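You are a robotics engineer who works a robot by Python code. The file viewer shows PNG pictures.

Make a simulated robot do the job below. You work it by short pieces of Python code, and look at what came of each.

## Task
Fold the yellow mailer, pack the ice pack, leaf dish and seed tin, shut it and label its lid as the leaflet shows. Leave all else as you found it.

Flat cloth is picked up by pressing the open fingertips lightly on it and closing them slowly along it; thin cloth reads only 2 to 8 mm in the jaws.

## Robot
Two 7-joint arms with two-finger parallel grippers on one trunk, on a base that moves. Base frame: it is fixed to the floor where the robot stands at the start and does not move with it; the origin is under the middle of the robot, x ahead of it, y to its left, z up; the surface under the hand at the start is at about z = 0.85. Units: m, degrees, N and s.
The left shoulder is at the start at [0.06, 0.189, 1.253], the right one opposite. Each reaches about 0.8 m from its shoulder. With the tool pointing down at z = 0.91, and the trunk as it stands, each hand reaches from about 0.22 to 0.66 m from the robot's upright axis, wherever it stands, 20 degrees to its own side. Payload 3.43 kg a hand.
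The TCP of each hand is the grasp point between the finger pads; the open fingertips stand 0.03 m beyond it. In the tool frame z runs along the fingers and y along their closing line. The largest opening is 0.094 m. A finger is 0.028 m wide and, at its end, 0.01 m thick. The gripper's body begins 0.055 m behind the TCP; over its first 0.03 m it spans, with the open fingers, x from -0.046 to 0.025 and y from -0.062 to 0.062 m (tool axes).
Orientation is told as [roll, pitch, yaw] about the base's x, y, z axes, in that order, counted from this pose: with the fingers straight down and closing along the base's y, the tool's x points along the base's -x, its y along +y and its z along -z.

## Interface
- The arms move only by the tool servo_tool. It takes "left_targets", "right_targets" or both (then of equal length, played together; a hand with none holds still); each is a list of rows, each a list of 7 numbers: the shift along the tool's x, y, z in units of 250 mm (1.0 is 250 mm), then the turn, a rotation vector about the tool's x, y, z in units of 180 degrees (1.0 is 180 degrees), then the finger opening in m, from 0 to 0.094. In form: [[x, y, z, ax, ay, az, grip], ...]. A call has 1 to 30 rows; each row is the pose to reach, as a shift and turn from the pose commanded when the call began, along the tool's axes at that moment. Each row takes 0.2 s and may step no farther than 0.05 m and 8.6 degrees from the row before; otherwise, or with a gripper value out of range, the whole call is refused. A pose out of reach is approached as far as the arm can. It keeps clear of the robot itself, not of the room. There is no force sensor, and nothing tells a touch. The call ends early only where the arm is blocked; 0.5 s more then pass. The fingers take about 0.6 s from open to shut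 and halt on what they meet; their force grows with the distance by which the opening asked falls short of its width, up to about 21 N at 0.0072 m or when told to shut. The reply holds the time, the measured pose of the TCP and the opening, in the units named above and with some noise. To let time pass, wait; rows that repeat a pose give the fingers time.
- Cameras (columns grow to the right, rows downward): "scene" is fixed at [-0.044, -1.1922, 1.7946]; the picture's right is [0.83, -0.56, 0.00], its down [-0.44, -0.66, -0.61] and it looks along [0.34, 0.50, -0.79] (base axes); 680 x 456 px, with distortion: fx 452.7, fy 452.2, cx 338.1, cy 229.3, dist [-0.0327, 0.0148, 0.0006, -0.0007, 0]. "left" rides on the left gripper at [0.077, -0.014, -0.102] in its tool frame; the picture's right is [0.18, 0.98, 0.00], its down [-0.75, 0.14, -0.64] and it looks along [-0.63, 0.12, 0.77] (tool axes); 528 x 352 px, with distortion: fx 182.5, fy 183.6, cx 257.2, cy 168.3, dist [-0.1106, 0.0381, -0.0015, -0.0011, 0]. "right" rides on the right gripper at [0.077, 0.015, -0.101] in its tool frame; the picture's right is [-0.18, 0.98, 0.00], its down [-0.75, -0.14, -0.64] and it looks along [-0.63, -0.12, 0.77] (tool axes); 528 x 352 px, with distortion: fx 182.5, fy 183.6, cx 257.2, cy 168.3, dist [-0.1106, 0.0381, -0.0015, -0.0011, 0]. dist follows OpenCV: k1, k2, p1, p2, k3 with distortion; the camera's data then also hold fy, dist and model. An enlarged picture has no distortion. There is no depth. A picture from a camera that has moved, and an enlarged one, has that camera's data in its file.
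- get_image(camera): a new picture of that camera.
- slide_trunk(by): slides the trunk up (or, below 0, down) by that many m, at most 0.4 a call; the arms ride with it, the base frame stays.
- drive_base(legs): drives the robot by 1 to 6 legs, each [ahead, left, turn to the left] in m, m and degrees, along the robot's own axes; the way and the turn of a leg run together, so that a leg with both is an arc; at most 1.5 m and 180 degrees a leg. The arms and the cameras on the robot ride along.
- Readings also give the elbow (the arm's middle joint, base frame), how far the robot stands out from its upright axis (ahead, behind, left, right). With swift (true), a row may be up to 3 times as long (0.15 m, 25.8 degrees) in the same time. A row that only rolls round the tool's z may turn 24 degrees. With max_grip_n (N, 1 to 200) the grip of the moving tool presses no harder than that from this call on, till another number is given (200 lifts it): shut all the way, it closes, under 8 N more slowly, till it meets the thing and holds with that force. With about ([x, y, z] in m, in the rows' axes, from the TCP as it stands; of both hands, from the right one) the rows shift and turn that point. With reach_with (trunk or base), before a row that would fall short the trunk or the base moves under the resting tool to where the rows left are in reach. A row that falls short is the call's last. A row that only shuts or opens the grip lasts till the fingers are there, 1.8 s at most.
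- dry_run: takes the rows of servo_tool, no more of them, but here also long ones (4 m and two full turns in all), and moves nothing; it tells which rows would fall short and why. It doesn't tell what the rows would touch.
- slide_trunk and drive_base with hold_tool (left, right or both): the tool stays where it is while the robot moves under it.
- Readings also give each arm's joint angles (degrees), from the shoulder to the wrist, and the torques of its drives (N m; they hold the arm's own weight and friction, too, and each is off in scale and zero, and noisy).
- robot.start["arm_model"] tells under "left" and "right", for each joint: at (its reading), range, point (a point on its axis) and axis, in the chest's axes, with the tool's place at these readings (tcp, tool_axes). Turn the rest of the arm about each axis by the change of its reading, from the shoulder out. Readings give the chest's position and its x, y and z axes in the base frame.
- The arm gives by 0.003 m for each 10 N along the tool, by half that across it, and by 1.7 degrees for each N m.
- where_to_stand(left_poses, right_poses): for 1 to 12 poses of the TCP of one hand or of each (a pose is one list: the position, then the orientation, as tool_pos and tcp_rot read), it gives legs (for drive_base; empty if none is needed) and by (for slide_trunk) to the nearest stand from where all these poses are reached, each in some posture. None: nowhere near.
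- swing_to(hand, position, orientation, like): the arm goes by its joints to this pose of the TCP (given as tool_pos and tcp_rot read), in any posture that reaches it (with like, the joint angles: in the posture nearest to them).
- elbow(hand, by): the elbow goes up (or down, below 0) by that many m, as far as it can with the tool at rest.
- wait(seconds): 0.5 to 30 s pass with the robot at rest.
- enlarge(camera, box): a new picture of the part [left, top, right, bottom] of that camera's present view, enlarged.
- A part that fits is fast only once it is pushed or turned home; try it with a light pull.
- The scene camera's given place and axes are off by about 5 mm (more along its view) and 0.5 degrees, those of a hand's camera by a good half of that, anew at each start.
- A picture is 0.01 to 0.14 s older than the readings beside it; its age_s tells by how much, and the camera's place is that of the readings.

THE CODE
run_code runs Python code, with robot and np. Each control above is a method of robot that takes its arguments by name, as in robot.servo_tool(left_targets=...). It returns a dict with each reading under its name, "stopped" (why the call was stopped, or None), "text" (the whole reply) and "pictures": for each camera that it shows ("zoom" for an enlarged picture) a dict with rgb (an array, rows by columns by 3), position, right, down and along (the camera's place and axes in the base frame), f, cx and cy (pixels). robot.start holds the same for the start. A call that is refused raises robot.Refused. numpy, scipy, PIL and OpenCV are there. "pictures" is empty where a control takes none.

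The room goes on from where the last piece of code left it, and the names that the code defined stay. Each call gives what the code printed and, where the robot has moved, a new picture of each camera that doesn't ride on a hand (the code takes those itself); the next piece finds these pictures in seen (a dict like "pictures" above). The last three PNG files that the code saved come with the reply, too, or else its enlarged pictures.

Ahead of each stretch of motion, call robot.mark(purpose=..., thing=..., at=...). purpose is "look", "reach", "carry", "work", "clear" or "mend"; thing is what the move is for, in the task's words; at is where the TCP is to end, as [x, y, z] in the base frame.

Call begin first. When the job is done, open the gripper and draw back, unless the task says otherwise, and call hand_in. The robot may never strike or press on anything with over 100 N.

Request:
begin()

```text
The code runs in /workdir/runs/start0.
t: 0.0
left_tool_pos: [0.4362, -0.0426, 1.0357]
left_tcp_rot: [0.1, -0.1, 0.0]
left_finger_gap: 0.0942
left_joint angles: [-31.5, 39.0, 16.3, 88.3, -0.1, 36.3, 31.6]
left_joint torques: [0.42, -13.11, -10.56, -3.16, 0.08, -0.04, 0.11]
left_elbow: [0.2744, 0.0587, 1.4378]
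right_tool_pos: [0.336, -0.383, 1.055]
right_tcp_rot: [0.2, 0.1, 0.0]
right_finger_gap: 0.0941
right_joint angles: [35.2, 24.3, 16.8, 115.2, 0.0, 23.6, -35.2]
right_joint torques: [0.25, -10.34, -8.27, -2.97, -0.08, -0.13, 0.09]
right_elbow: [0.2183, -0.3037, 1.4939]
trunk travel left (down, up): [-0.825, 0.165]
robot x, y, heading: [-0.0023, -0.0011, 0.1]
stands out: [0.49, 0.23, 0.277, 0.446]
chest position: [0.0021, -0.0013, 1.2529]
chest axes: [[1.0, 0.0, -0.0016], [0.0, 1.0, 0.0013], [0.0016, -0.0013, 1.0]]
at 0 s; pictures: scene
```

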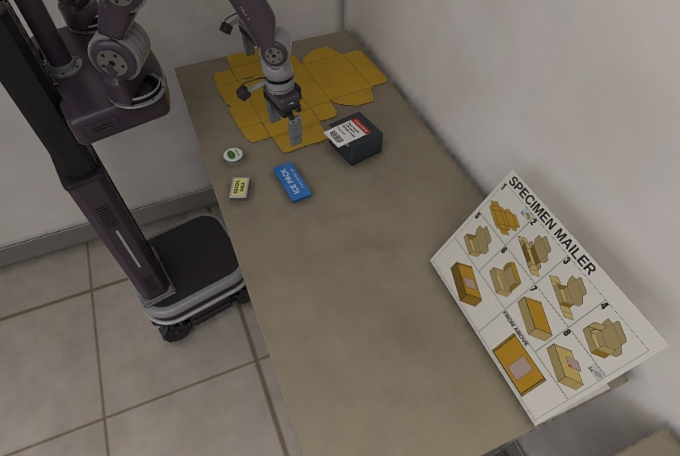

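```python
from PIL import Image
import cv2, json
def save(p,name,scale=1):
    im=Image.fromarray(np.asarray(p['rgb']).astype(np.uint8))
    if scale!=1: im=im.resize((int(im.width*scale),int(im.height*scale)),Image.LANCZOS)
    im.save(name)
r=robot.enlarge(camera='scene',box=[420,160,680,440]); z=r['pictures']['zoom']; print(z['rgb'].shape,{k:v for k,v in z.items() if k!='rgb'}); save(z,'a.png')
r=robot.enlarge(camera='scene',box=[190,20,410,220]); z=r['pictures']['zoom']; save(z,'b.png')
print(robot.start.keys())
print(robot.start['arm_model'])
```

```text
(455, 680, 3) {'position': array([-0.044 , -1.1922,  1.7946]), 'right': array([ 0.829 , -0.5592,  0.    ]), 'down': array([-0.4444, -0.6589, -0.6069]), 'along': array([ 0.3394,  0.5031, -0.7948]), 'f': 723.3, 'cx': 119.3, 'cy': 112.8, 'age_s': 0.086}
dict_keys(['stopped', 'text', 't', 'left_tool_pos', 'left_tcp_rot', 'left_finger_gap', 'left_joint angles', 'left_joint torques', 'left_elbow', 'right_tool_pos', 'right_tcp_rot', 'right_finger_gap', 'right_joint angles', 'right_joint torques', 'right_elbow', 'trunk travel left (down, up)', 'robot x, y, heading', 'stands out', 'chest position', 'chest axes', 'pictures', 'arm_model'])
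{'left': {'at': [-31.52, 39.02, 16.29, 88.27, -0.07, 36.26, 31.59], 'range': [[-129.0, 129.0], [-18.0, 155.0], [-26.0, 95.0], [2.0, 147.0], [-164.0, 164.0], [-115.0, 55.0], [-172.0, 172.0]], 'point': [[0.0582, 0.1904, -0.0998], [0.0581, 0.1905, 0.0002], [0.1431, 0.1384, 0.1238], [0.2711, 0.0599, 0.1859], [0.3387, 0.0184, 0.1371], [0.4321, -0.0389, -0.0107], [0.4324, -0.0391, -0.0807]], 'axis': [[-0.0016, 0.0013, 1.0], [0.5228, 0.8524, -0.0003], [0.5228, 0.8524, -0.0003], [0.5228, 0.8524, -0.0003], [-0.5074, 0.3115, 0.8034], [0.5236, 0.8519, 0.0004], [-0.0044, 0.0022, 1.0]], 'slides': [False, False, False, False, False, False, False], 'tcp': [0.433, -0.0394, -0.2157], 'tool_axes': [[-1.0, -0.0002, -0.0044], [-0.0002, 1.0, -0.0022], [0.0044, -0.0022, -1.0]]}, 'right': {'at': [35.15, 24.33, 16.79, 115.2, -0.01, 23.64, -35.15], 'range': [[-129.0, 129.0], [-18.0, 155.0], [-26.0, 95.0], [2.0, 147.0], [-164.0, 164.0], [-115.0, 55.0], [-172.0, 172.0]], 'point': [[0.0582, -0.1873, -0.0993], [0.0581, -0.1872, 0.0007], [0.1113, -0.2246, 0.1455], [0.2179, -0.2997, 0.2426], [0.2724, -0.3381, 0.1774], [0.333, -0.3808, 0.0091], [0.3332, -0.3809, -0.0609]], 'axis': [[0.0016, -0.0013, -1.0], [0.5758, 0.8176, -0.0002], [0.5758, 0.8176, -0.0002], [0.5758, 0.8176, -0.0002], [0.3298, -0.2325, -0.915], [0.5757, 0.8177, -0.0002], [0.0021, -0.0018, -1.0]], 'slides': [False, False, False, False, False, False, False], 'tcp': [0.3335, -0.3812, -0.1959], 'tool_axes': [[-1.0, -0.0001, -0.0021], [-0.0001, 1.0, -0.0018], [0.0021, -0.0018, -1.0]]}}
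at 0 s; pictures: a.png, b.png
```

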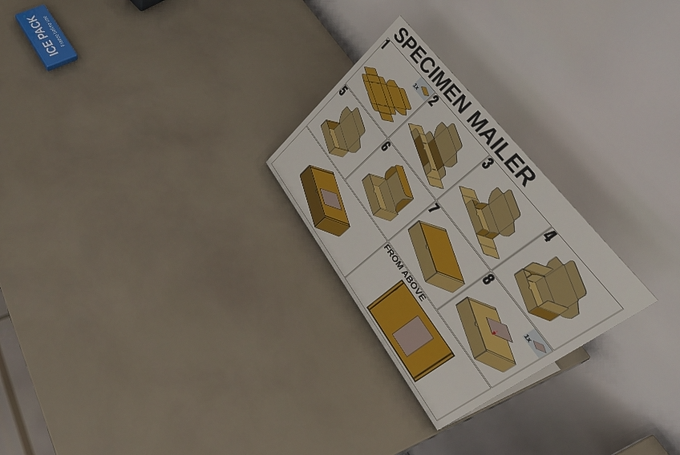

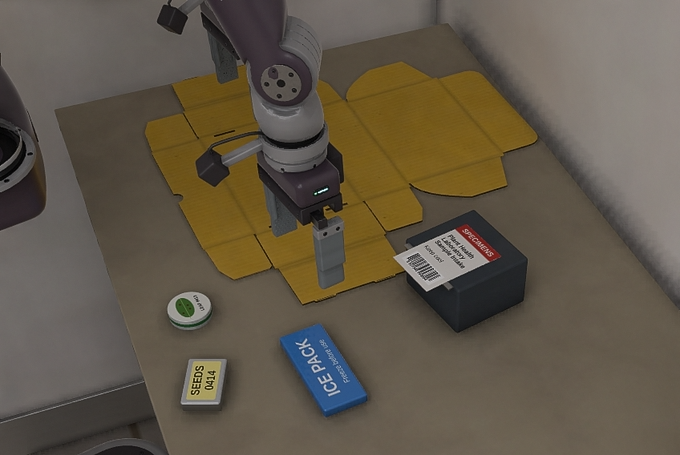

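```python
def camproj(c,P):
    P=np.atleast_2d(P)-np.array(c['position'])
    x=P@np.array(c['right']); y=P@np.array(c['down']); z=P@np.array(c['along'])
    u=x/z; v=y/z
    if 'dist' in c and c['dist'] is not None:
        k1,k2,p1,p2,k3=c['dist']; r2=u*u+v*v; f=1+k1*r2+k2*r2**2+k3*r2**3
        u,v=u*f+2*p1*u*v+p2*(r2+2*u*u), v*f+p1*(r2+2*v*v)+2*p2*u*v
    return np.stack([c['cx']+c['f']*u, c['cy']+c.get('fy',c['f'])*v],1)
def camray(c,uv):
    uv=np.atleast_2d(np.array(uv,float))
    K=np.array([[c['f'],0,c['cx']],[0,c.get('fy',c['f']),c['cy']],[0,0,1.]])
    d=np.array(c['dist'],float) if c.get('dist') is not None else np.zeros(5)
    n=cv2.undistortPointsIter(uv.reshape(-1,1,2),K,d,None,None,(3,60,1e-9)).reshape(-1,2)
    R=np.array([c['right'],c['down'],c['along']])
    D=np.c_[n,np.ones(len(n))]@R
    return D/np.linalg.norm(D,axis=1,keepdims=True)
def onz(c,uv,z):
    D=camray(c,uv); o=np.array(c['position']); return o+D*((z-o[2])/D[:,2])[:,None]
def zoom(cam,box):
    return robot.enlarge(camera=cam,box=[int(b) for b in box])['pictures']['zoom']
S0=robot.start['pictures']['scene']
print({k:v for k,v in S0.items() if k!='rgb'})
tiles=[]
for x in (420,510,590):
    for y in (160,225,290,355):
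        tiles.append(zoom('scene',[x,y,min(680,x+110),y+74]))
print([ (t['f'],t['rgb'].shape) for t in tiles[:2]])
# leaflet corners in the scene image
cs=np.array([[514,170],[668,346],[535,424],[430,261]],float)
D=camray(S0,cs); Rm=np.array([S0['right'],S0['down'],S0['along']]); n=D@Rm.T; n=n[:,:2]/n[:,2:]
W,H=2100,1500
Hm=cv2.getPerspectiveTransform(np.float32([[0,0],[W,0],[W,H],[0,H]]),np.float32(n))
gx,gy=np.meshgrid(np.arange(W),np.arange(H)); q=np.stack([gx,gy,np.ones_like(gx)],-1)@Hm.T; q=q[...,:2]/q[...,2:]
out=np.zeros((H,W,3));wt=np.zeros((H,W))
for t in tiles:
    mx=(t['cx']+t['f']*q[...,0]).astype(np.float32); my=(t['cy']+t['f']*q[...,1]).astype(np.float32)
    h,w=t['rgb'].shape[:2]; m=np.clip(np.minimum(np.minimum(mx,w-1-mx),np.minimum(my,h-1-my)),0,40)
    out+=cv2.remap(np.asarray(t['rgb']).astype(np.uint8),mx,my,cv2.INTER_CUBIC)*m[...,None]; wt+=m
leaf=np.clip(out/np.maximum(wt,1e-6)[...,None]*1.5,0,255).astype(np.uint8)
Image.fromarray(leaf).save('leaf.png')
```

```text
{'position': array([-0.044 , -1.1922,  1.7946]), 'right': array([ 0.829 , -0.5592,  0.    ]), 'down': array([-0.4444, -0.6589, -0.6069]), 'along': array([ 0.3394,  0.5031, -0.7948]), 'f': 452.7, 'cx': 338.1, 'cy': 229.3, 'fy': 452.2, 'dist': array([-0.0327,  0.0148,  0.0006, -0.0007,  0.    ]), 'model': 'radial', 'age_s': 0.086}
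[(2762.4, (455, 680, 3)), (2765.5, (455, 680, 3))]
at 0 s; pictures: none, as the robot has not moved
```

View /workdir/runs/start0/leaf.png

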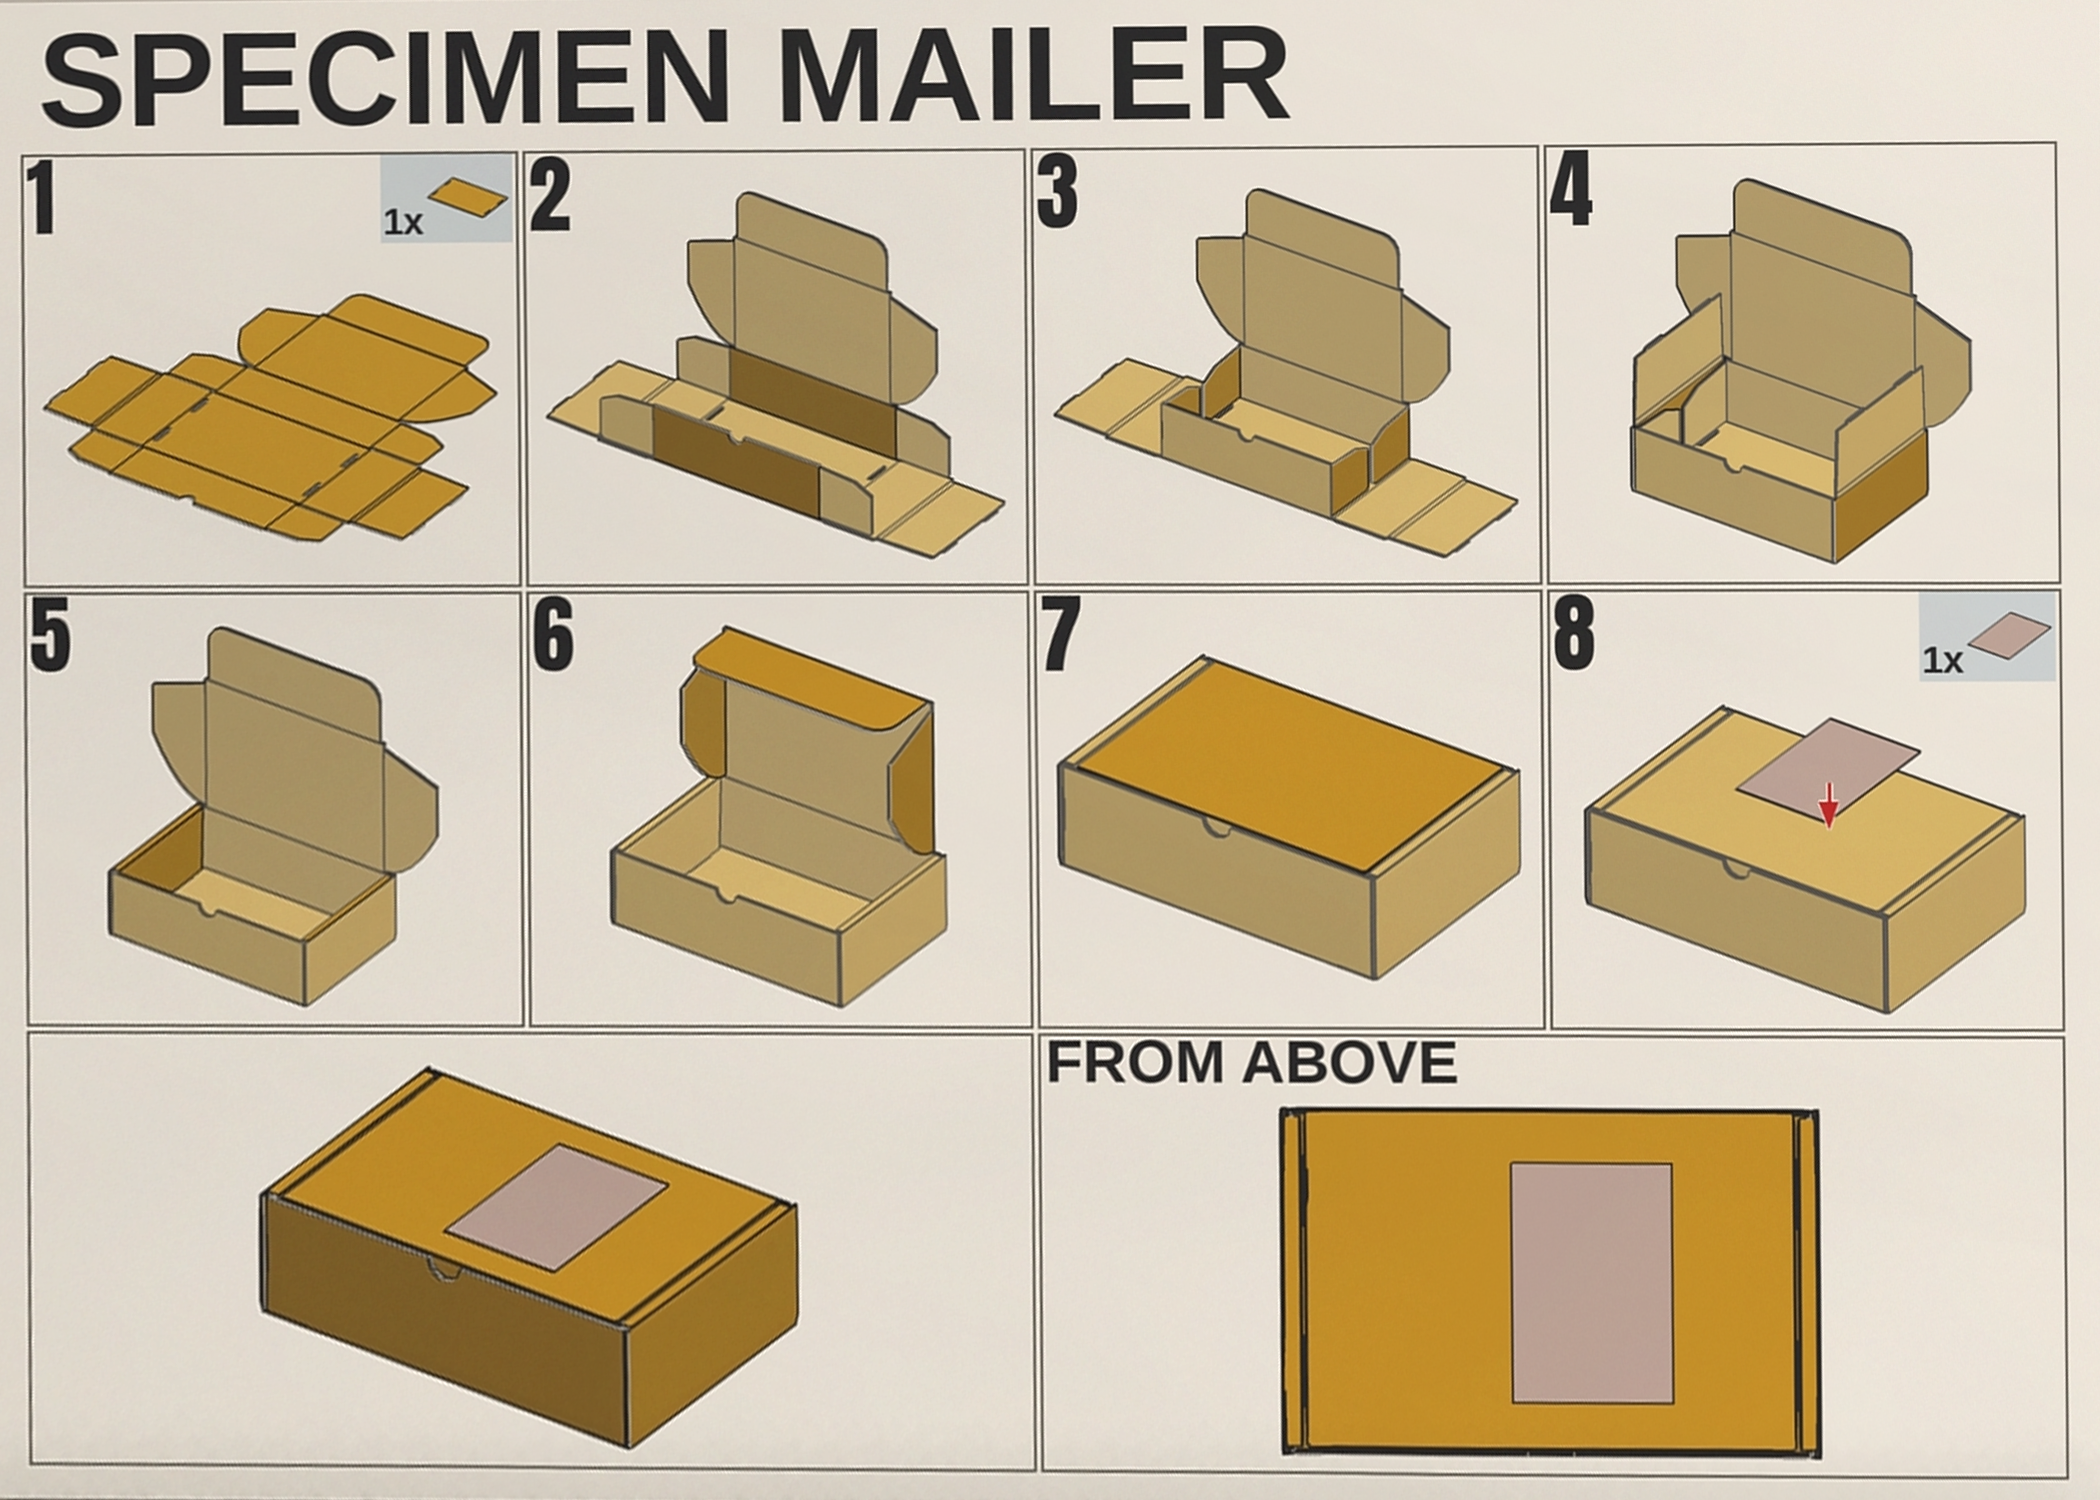

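```python
L0=robot.get_image(camera='left')['pictures']['left']; R0=robot.get_image(camera='right')['pictures']['right']
print({k:v for k,v in L0.items() if k!='rgb'});print({k:v for k,v in R0.items() if k!='rgb'})
save(L0,'a.png',2); save(R0,'b.png',2)
def ortho(cams,xr,yr,z,res=0.0005,gain=1.5):
    # image: up=+x, left=+y
    xs=np.arange(xr[1],xr[0],-res); ys=np.arange(yr[1],yr[0],-res)
    X,Y=np.meshgrid(xs,ys,indexing='ij'); P=np.stack([X,Y,np.full_like(X,z)],-1).reshape(-1,3)
    out=np.zeros(X.shape+(3,)); wt=np.zeros(X.shape)
    for c in cams:
        uv=camproj(c,P).reshape(X.shape+(2,)).astype(np.float32); h,w=c['rgb'].shape[:2]
        fr=((P-np.array(c['position']))@np.array(c['along'])>0.01).reshape(X.shape)
        m=np.clip(np.minimum(np.minimum(uv[...,0],w-1-uv[...,0]),np.minimum(uv[...,1],h-1-uv[...,1])),0,30)*fr
        out+=cv2.remap(np.asarray(c['rgb']).astype(np.uint8),uv[...,0],uv[...,1],cv2.INTER_CUBIC)*m[...,None]; wt+=m
    im=np.clip(out/np.maximum(wt,1e-6)[...,None]*gain,0,255).astype(np.uint8)
    return im
def grid(im,xr,yr,res,step=0.05):
    im=im.copy()
    for x in np.arange(np.ceil(xr[0]/step)*step,xr[1],step):
        r=int(round((xr[1]-x)/res)); cv2.line(im,(0,r),(14,r),(255,0,0),1); cv2.putText(im,'%.2f'%x,(16,r+4),0,0.45,(255,0,0),1)
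        for y in np.arange(np.ceil(yr[0]/step)*step,yr[1],step):
            c=int(round((yr[1]-y)/res)); cv2.drawMarker(im,(c,r),(255,0,0),cv2.MARKER_CROSS,6,1)
    for y in np.arange(np.ceil(yr[0]/step)*step,yr[1],step):
        c=int(round((yr[1]-y)/res)); cv2.putText(im,'%.2f'%y,(c-18,14),0,0.45,(255,0,0),1)
    return im
T0=[zoom('scene',[x,y,x+110,y+74]) for x in (170,250,320) for y in (25,85,145)]
xr=(0.2,0.85);yr=(-0.55,0.35)
Image.fromarray(grid(ortho(T0,xr,yr,0.85,0.0005),xr,yr,0.0005)).save('o.png')
save(L0,'a.png',2); save(R0,'b.png',2)
```

```text
{'position': array([ 0.361 , -0.0552,  1.136 ]), 'right': array([-0.1855,  0.9827, -0.0015]), 'down': array([0.7515, 0.1428, 0.6441]), 'along': array([ 0.6331,  0.1184, -0.765 ]), 'f': 182.5, 'cx': 257.2, 'cy': 168.3, 'fy': 183.6, 'dist': array([-0.1106,  0.0381, -0.0015, -0.0011,  0.    ]), 'model': 'radial', 'age_s': 0.034}
{'position': array([ 0.2605, -0.3695,  1.1558]), 'right': array([0.1832, 0.9831, 0.001 ]), 'down': array([ 0.7543, -0.1412,  0.6411]), 'along': array([ 0.6304, -0.1167, -0.7674]), 'f': 182.5, 'cx': 257.2, 'cy': 168.3, 'fy': 183.6, 'dist': array([-0.1106,  0.0381, -0.0015, -0.0011,  0.    ]), 'model': 'radial', 'age_s': 0.031}
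at 0 s; pictures: o.png, a.png, b.png
```

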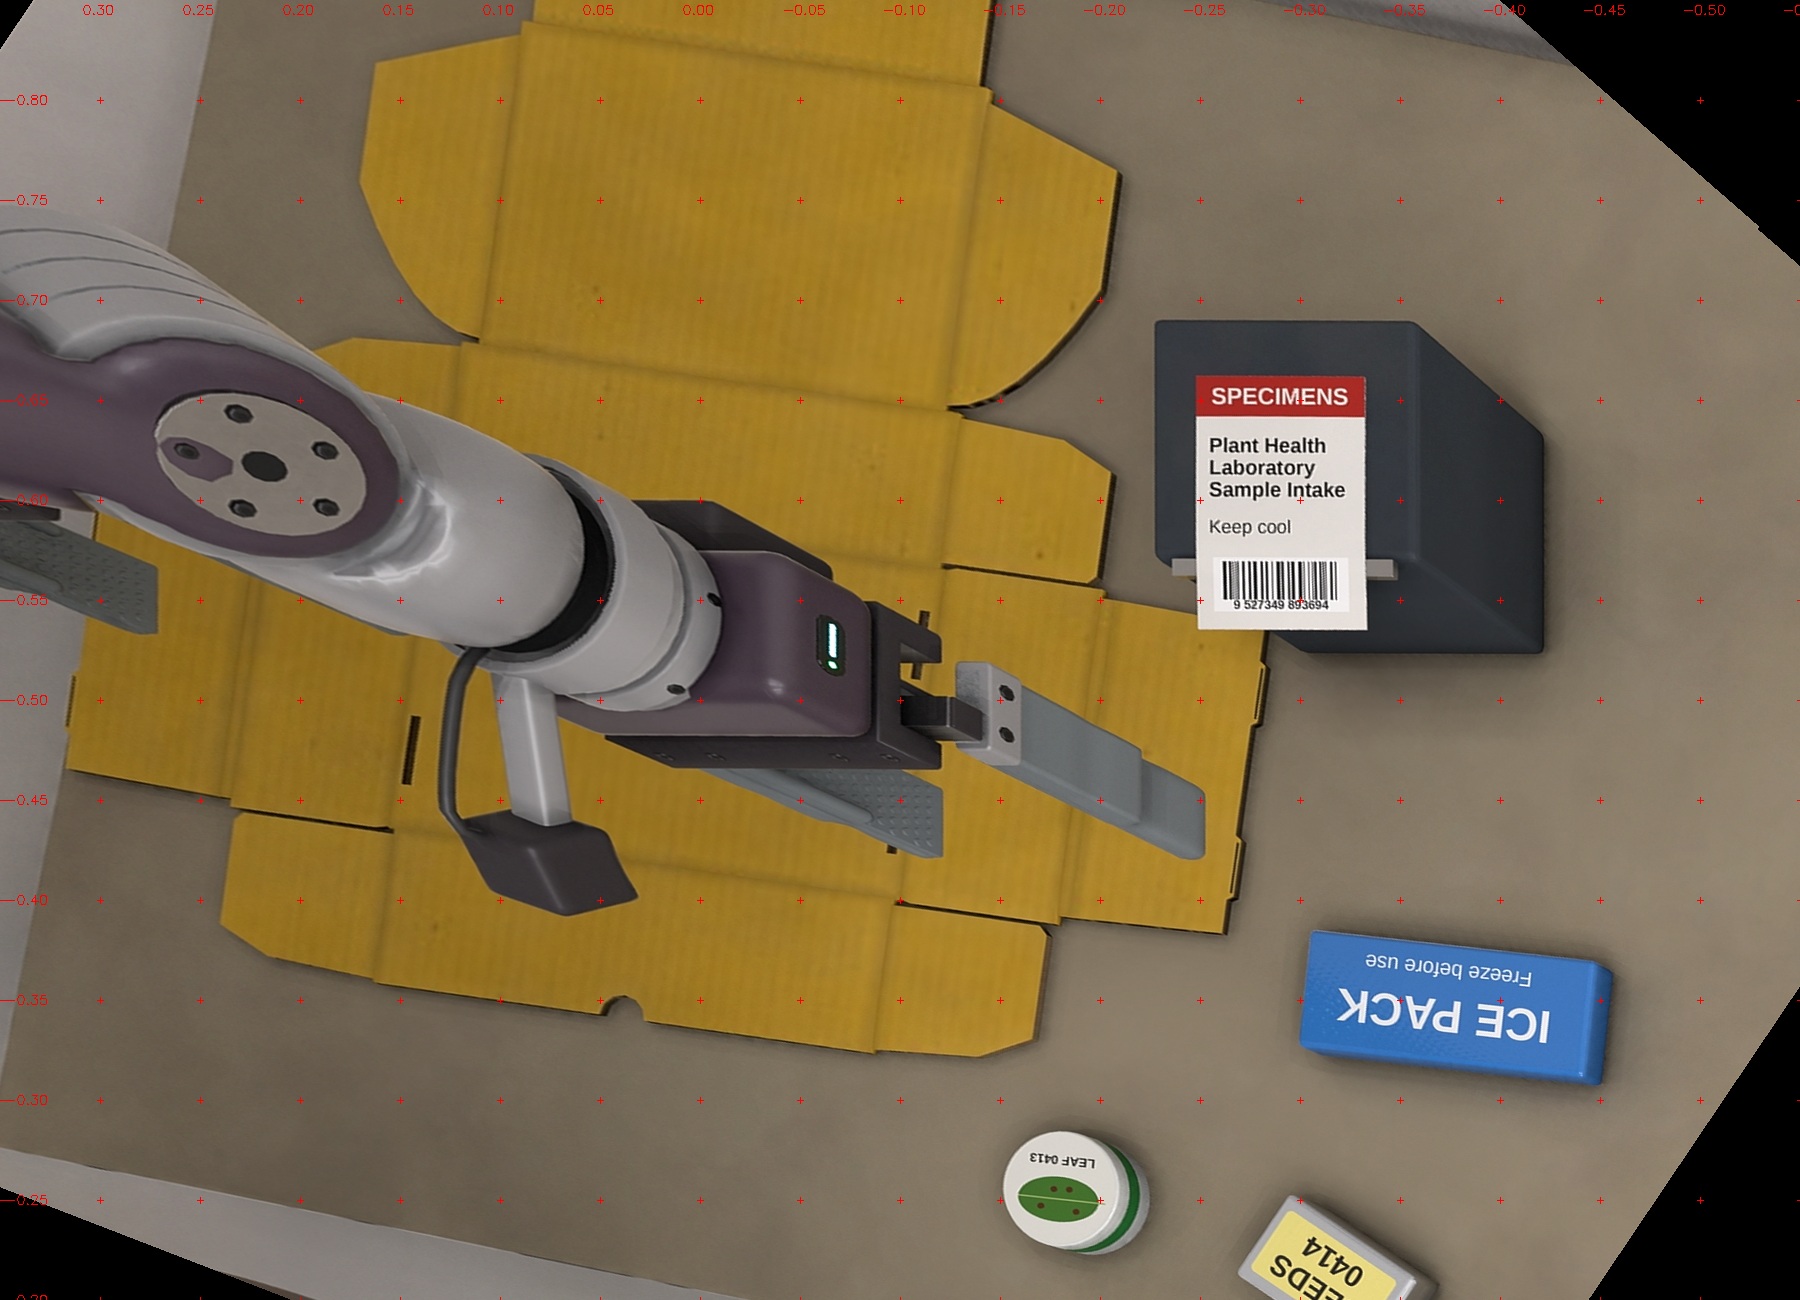

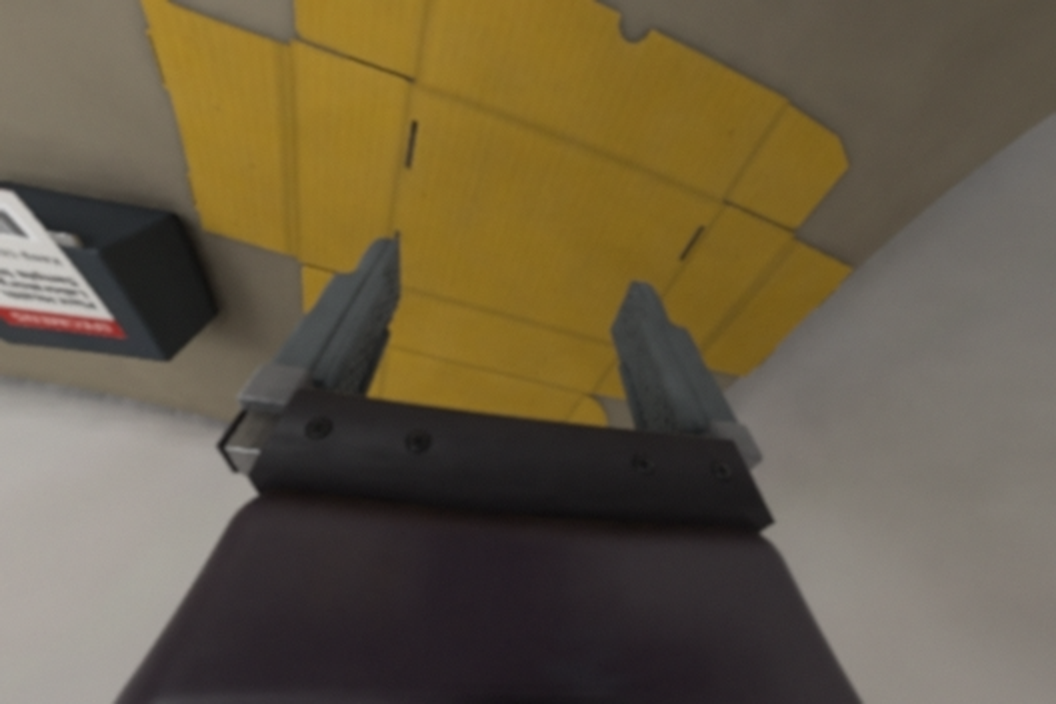

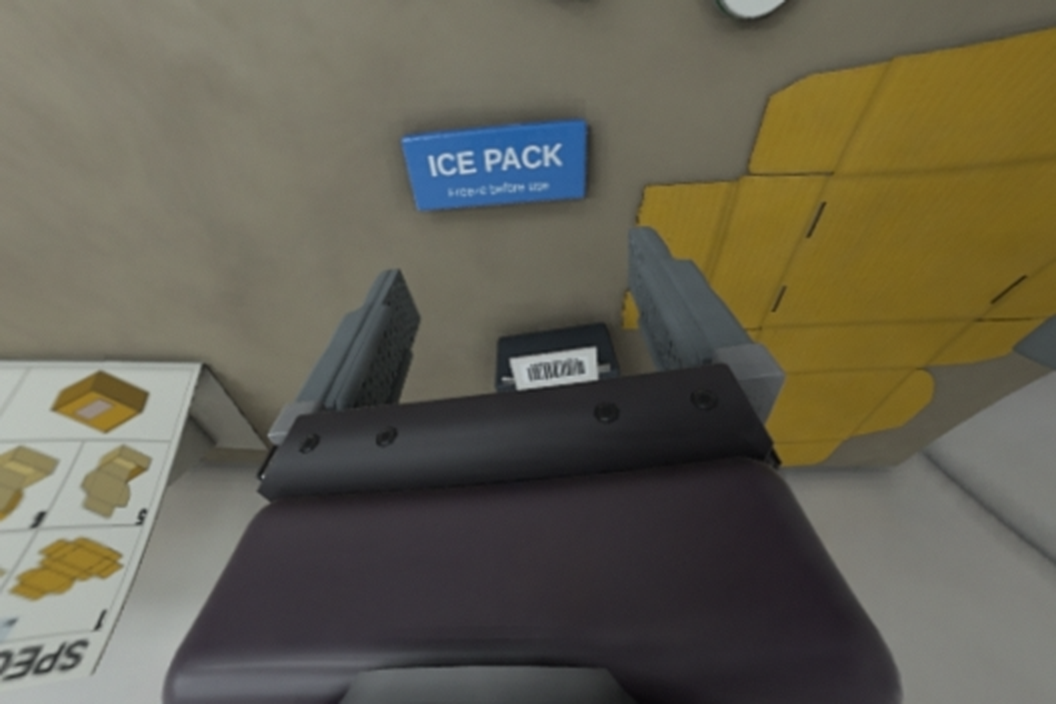

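View /workdir/runs/start0/o.png

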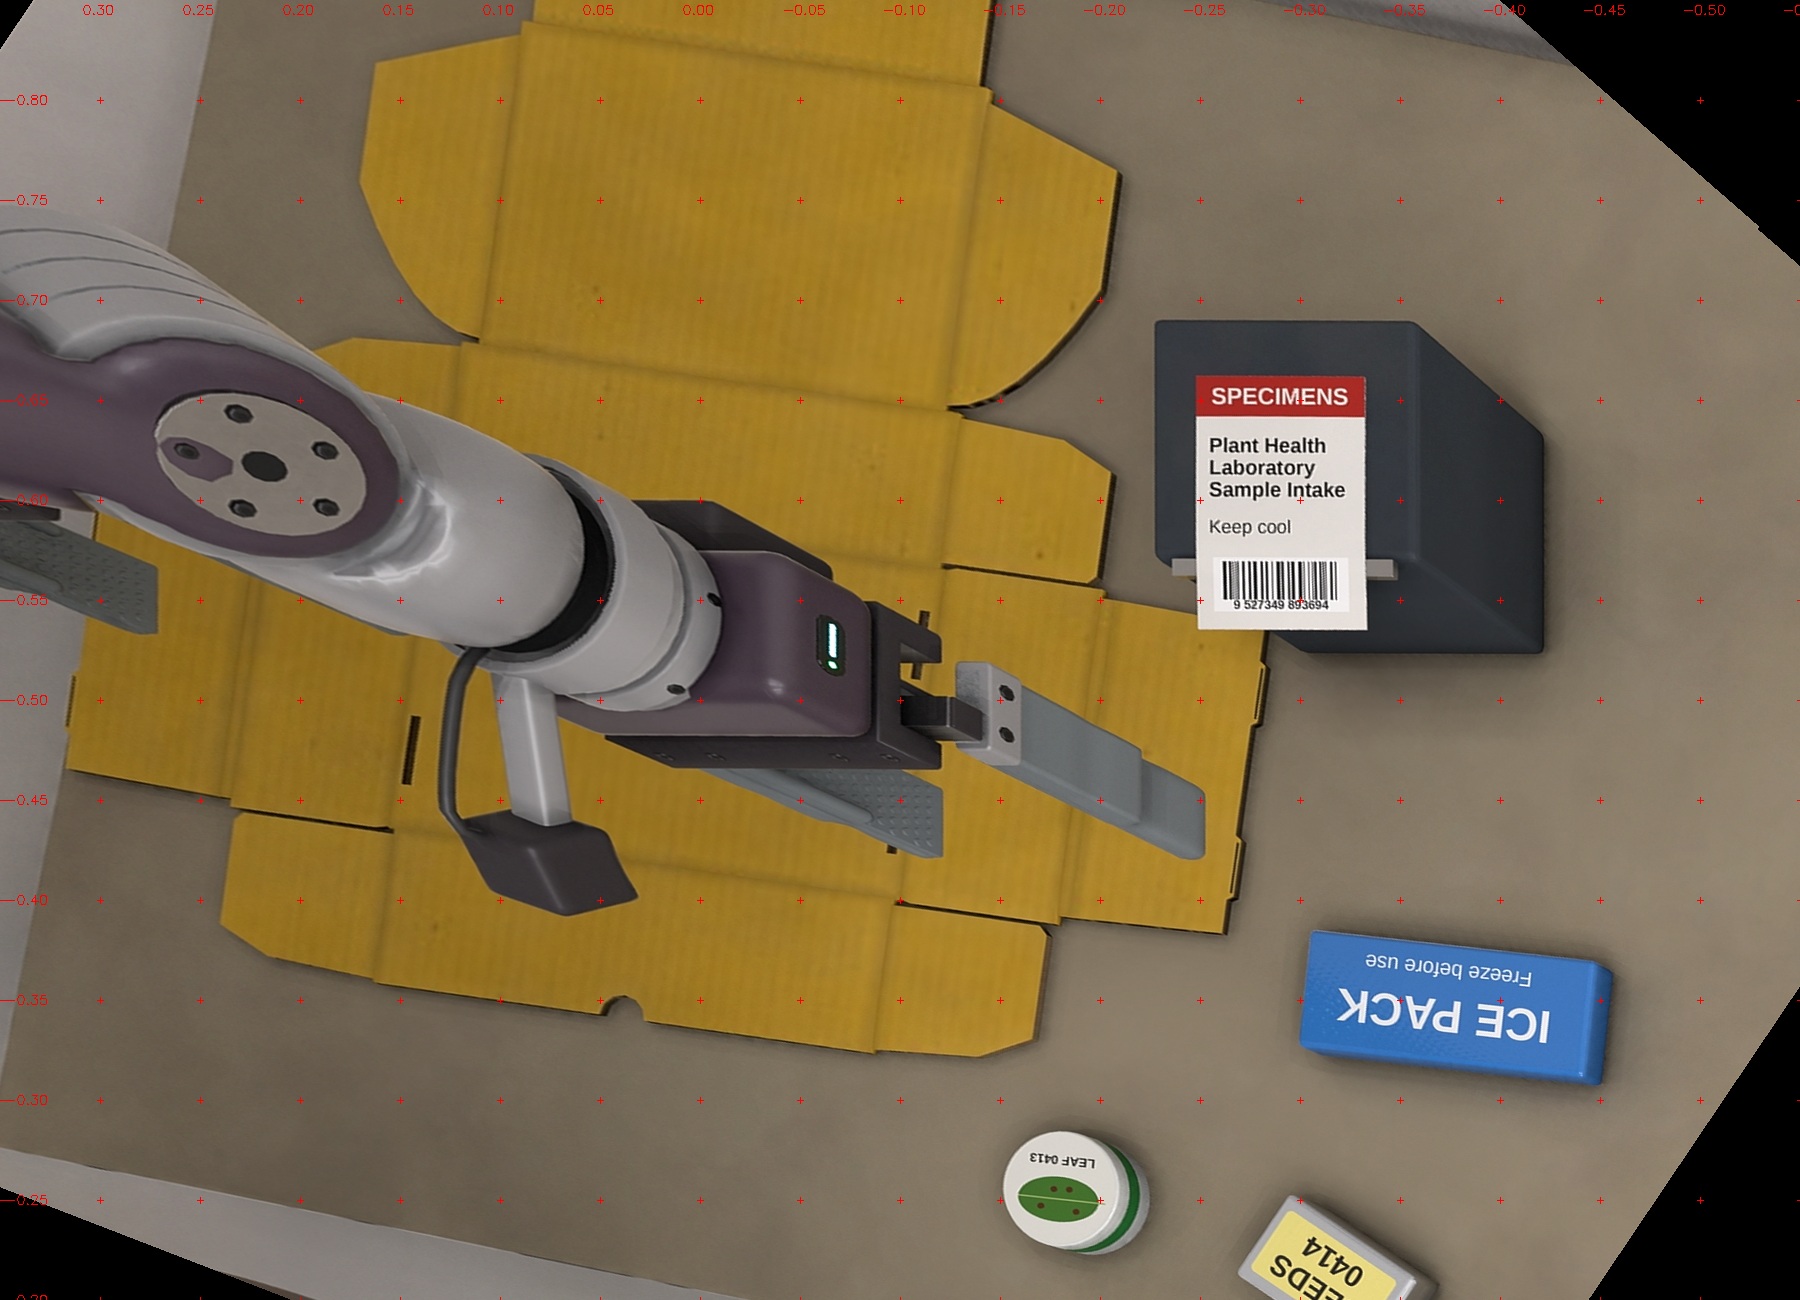

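```python
def tilesof(cam,box,n=(3,3),ov=0.15):
    l,t,r,b=box; w=(r-l)/(n[0]-ov*(n[0]-1)); h=(b-t)/(n[1]-ov*(n[1]-1))
    return [zoom(cam,[l+i*w*(1-ov),t+j*h*(1-ov),l+i*w*(1-ov)+w,t+j*h*(1-ov)+h]) for i in range(n[0]) for j in range(n[1])]
TL=tilesof('left',[0,0,528,240],(4,3)); TR=tilesof('right',[150,0,528,250],(3,3))
print([(round(t['f']),t['rgb'].shape) for t in TL[:2]])
xr=(0.2,0.9);yr=(-0.55,0.35)
Image.fromarray(grid(ortho(TL,xr,yr,0.85,0.0005),xr,yr,0.0005)).save('ol.png')
Image.fromarray(grid(ortho(TR,xr,yr,0.85,0.0005),xr,yr,0.0005)).save('or.png')
```

```text
[(628, (354, 528, 3)), (608, (354, 528, 3))]
at 0 s; pictures: ol.png, or.png
```

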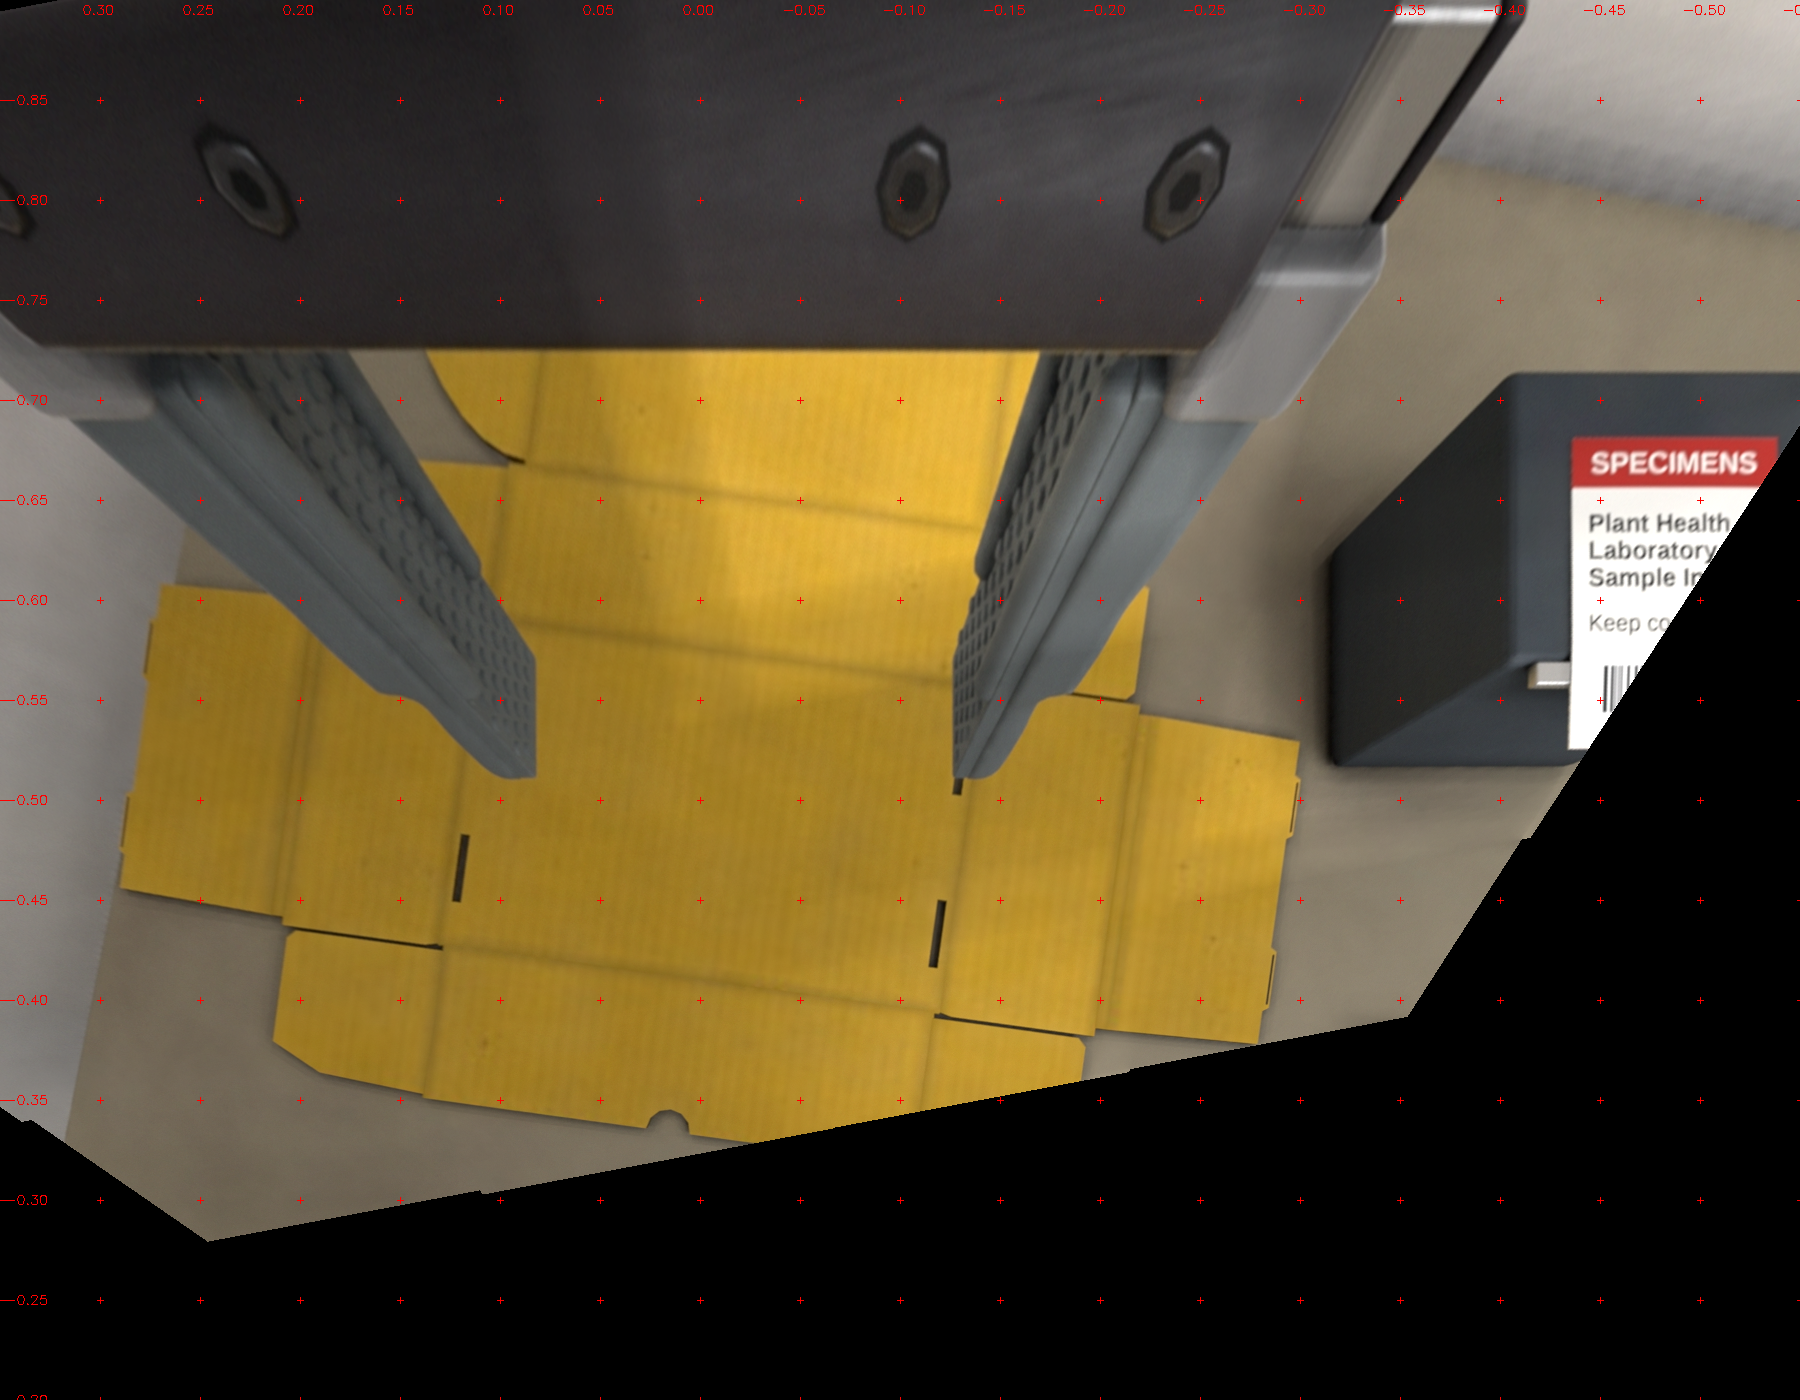

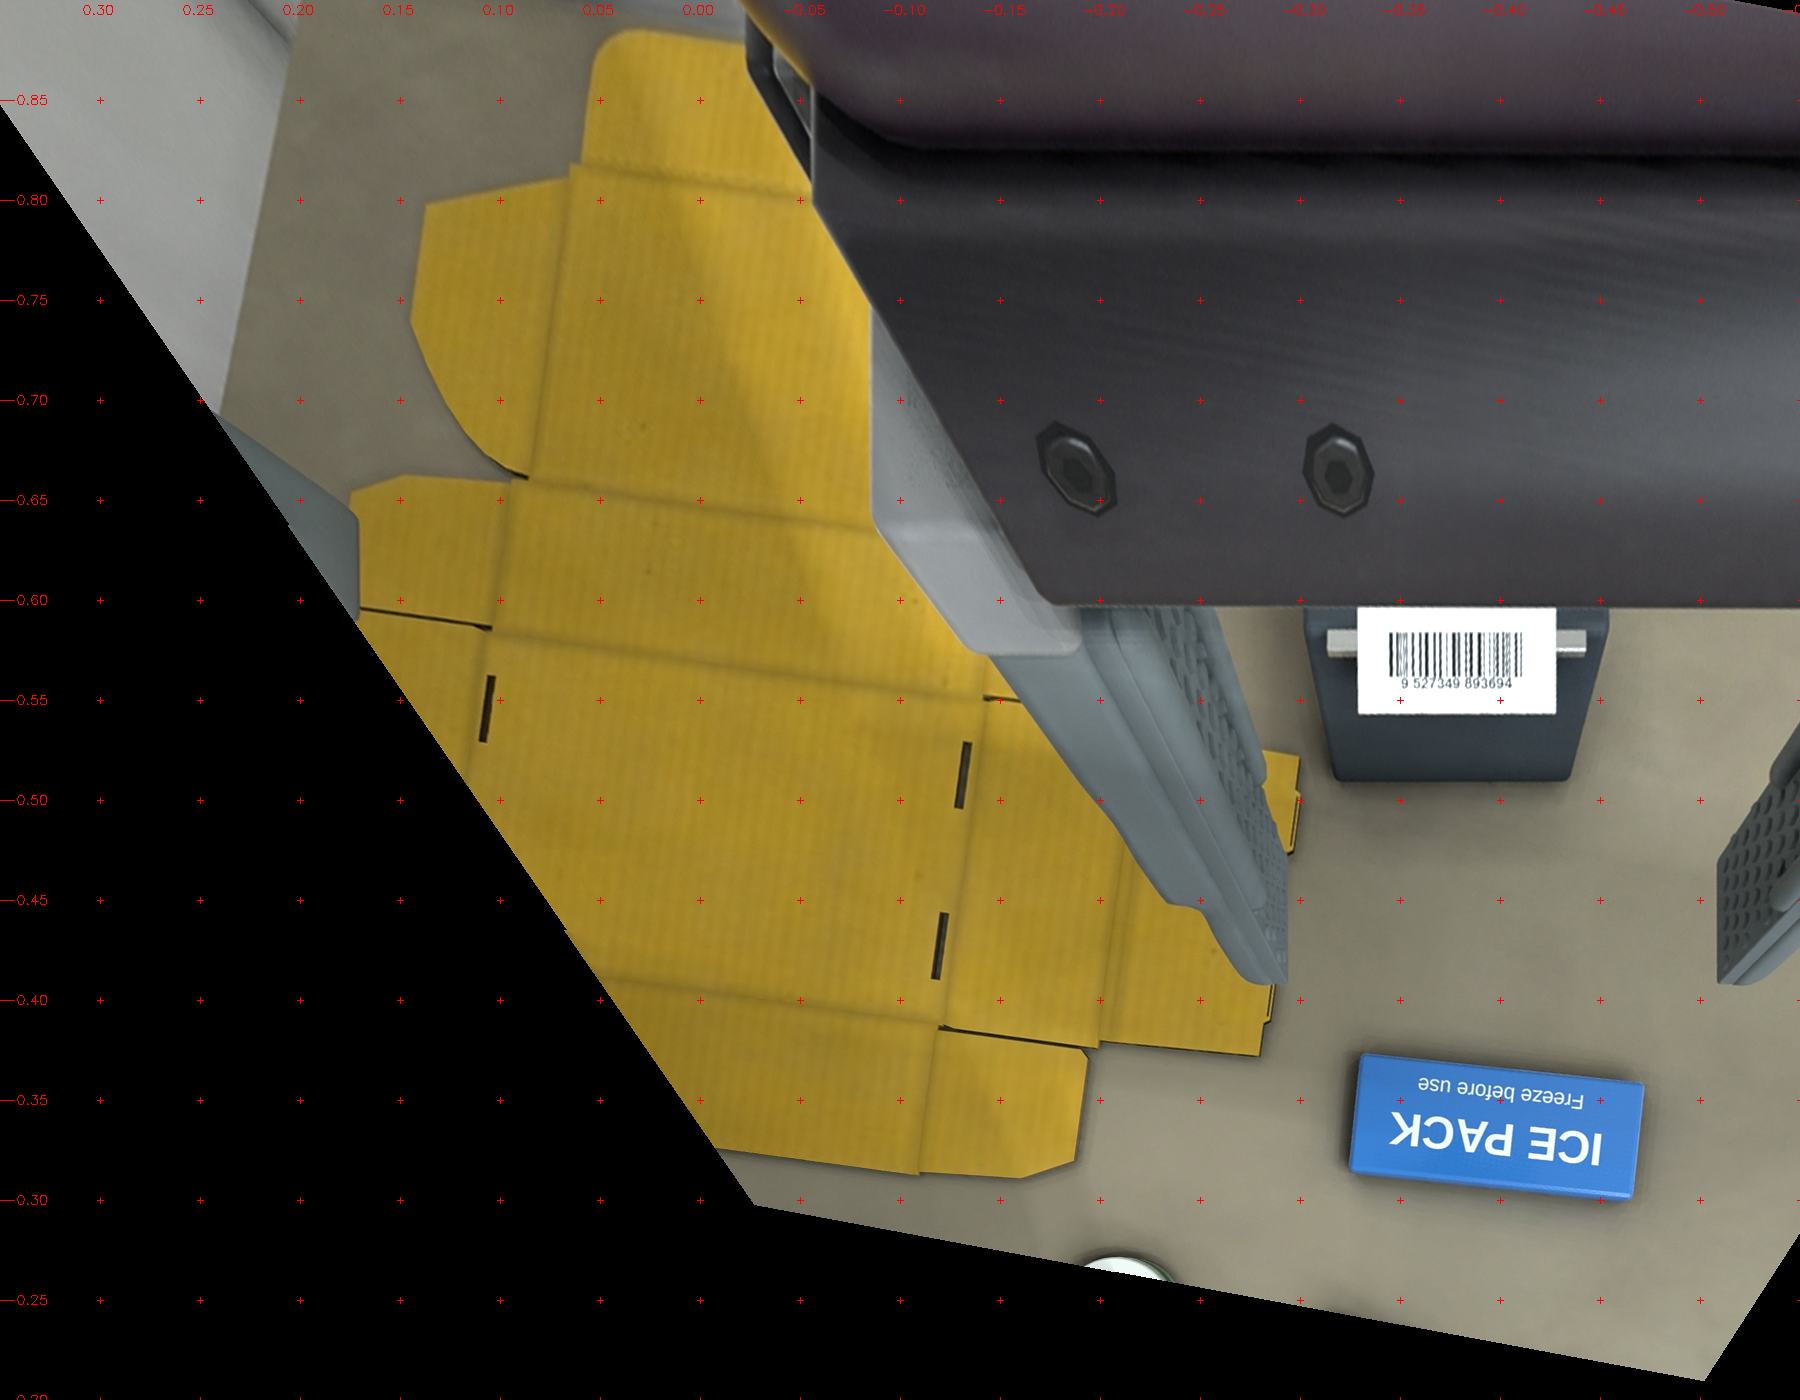

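```python
r=robot.get_image(camera='scene'); print(r.keys()); print(r['text'])
z1=zoom('scene',[255,85,335,155]); z2=zoom('left',[140,100,230,160]); z3=zoom('right',[290,100,380,160]); z4=zoom('scene',[310,40,400,115])
a=Image.new('RGB',(1360,910))
for i,z in enumerate([z1,z2,z3,z4]):
    im=Image.fromarray(np.clip(np.asarray(z['rgb'])*1.5,0,255).astype(np.uint8)).resize((680,455),Image.LANCZOS); a.paste(im,((i%2)*680,(i//2)*455))
a.save('a.png')
z=zoom('scene',[60,0,400,360]); Image.fromarray(np.clip(np.asarray(z['rgb'])*1.6,0,255).astype(np.uint8)).resize((1360,910),Image.LANCZOS).save('b.png')
print('floor/wall',onz(S0,[[0,272],[110,244],[210,215]],0.0))
print('table corners',onz(S0,[[175,67],[350,30],[303,455],[632,378]],0.85))
print('base',onz(S0,[[165,340],[248,300]],0.0), onz(S0,[[155,320],[245,280],[200,218]],0.2))
```

```text
dict_keys(['stopped', 'text', 'taken', 'pictures'])
taken
floor/wall [[-0.73814184  0.62450839  0.        ]
 [-0.25428705  0.49363985  0.        ]
 [ 0.23010398  0.387273    0.        ]]
table corners [[ 2.83436001e-01  3.58547471e-01  8.50000000e-01]
 [ 9.60146317e-01  2.10910716e-01  8.50000000e-01]
 [ 3.17223047e-04 -1.00696024e+00  8.50000000e-01]
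 [ 6.54723684e-01 -1.27255321e+00  8.50000000e-01]]
base [[-0.21219479 -0.13549534  0.        ]
 [ 0.16698141 -0.16080816  0.        ]] [[-0.19547496 -0.15309915  0.2       ]
 [ 0.17560646 -0.18640881  0.2       ]
 [ 0.15456506  0.22049529  0.2       ]]
at 0 s; pictures: a.png, b.png
```

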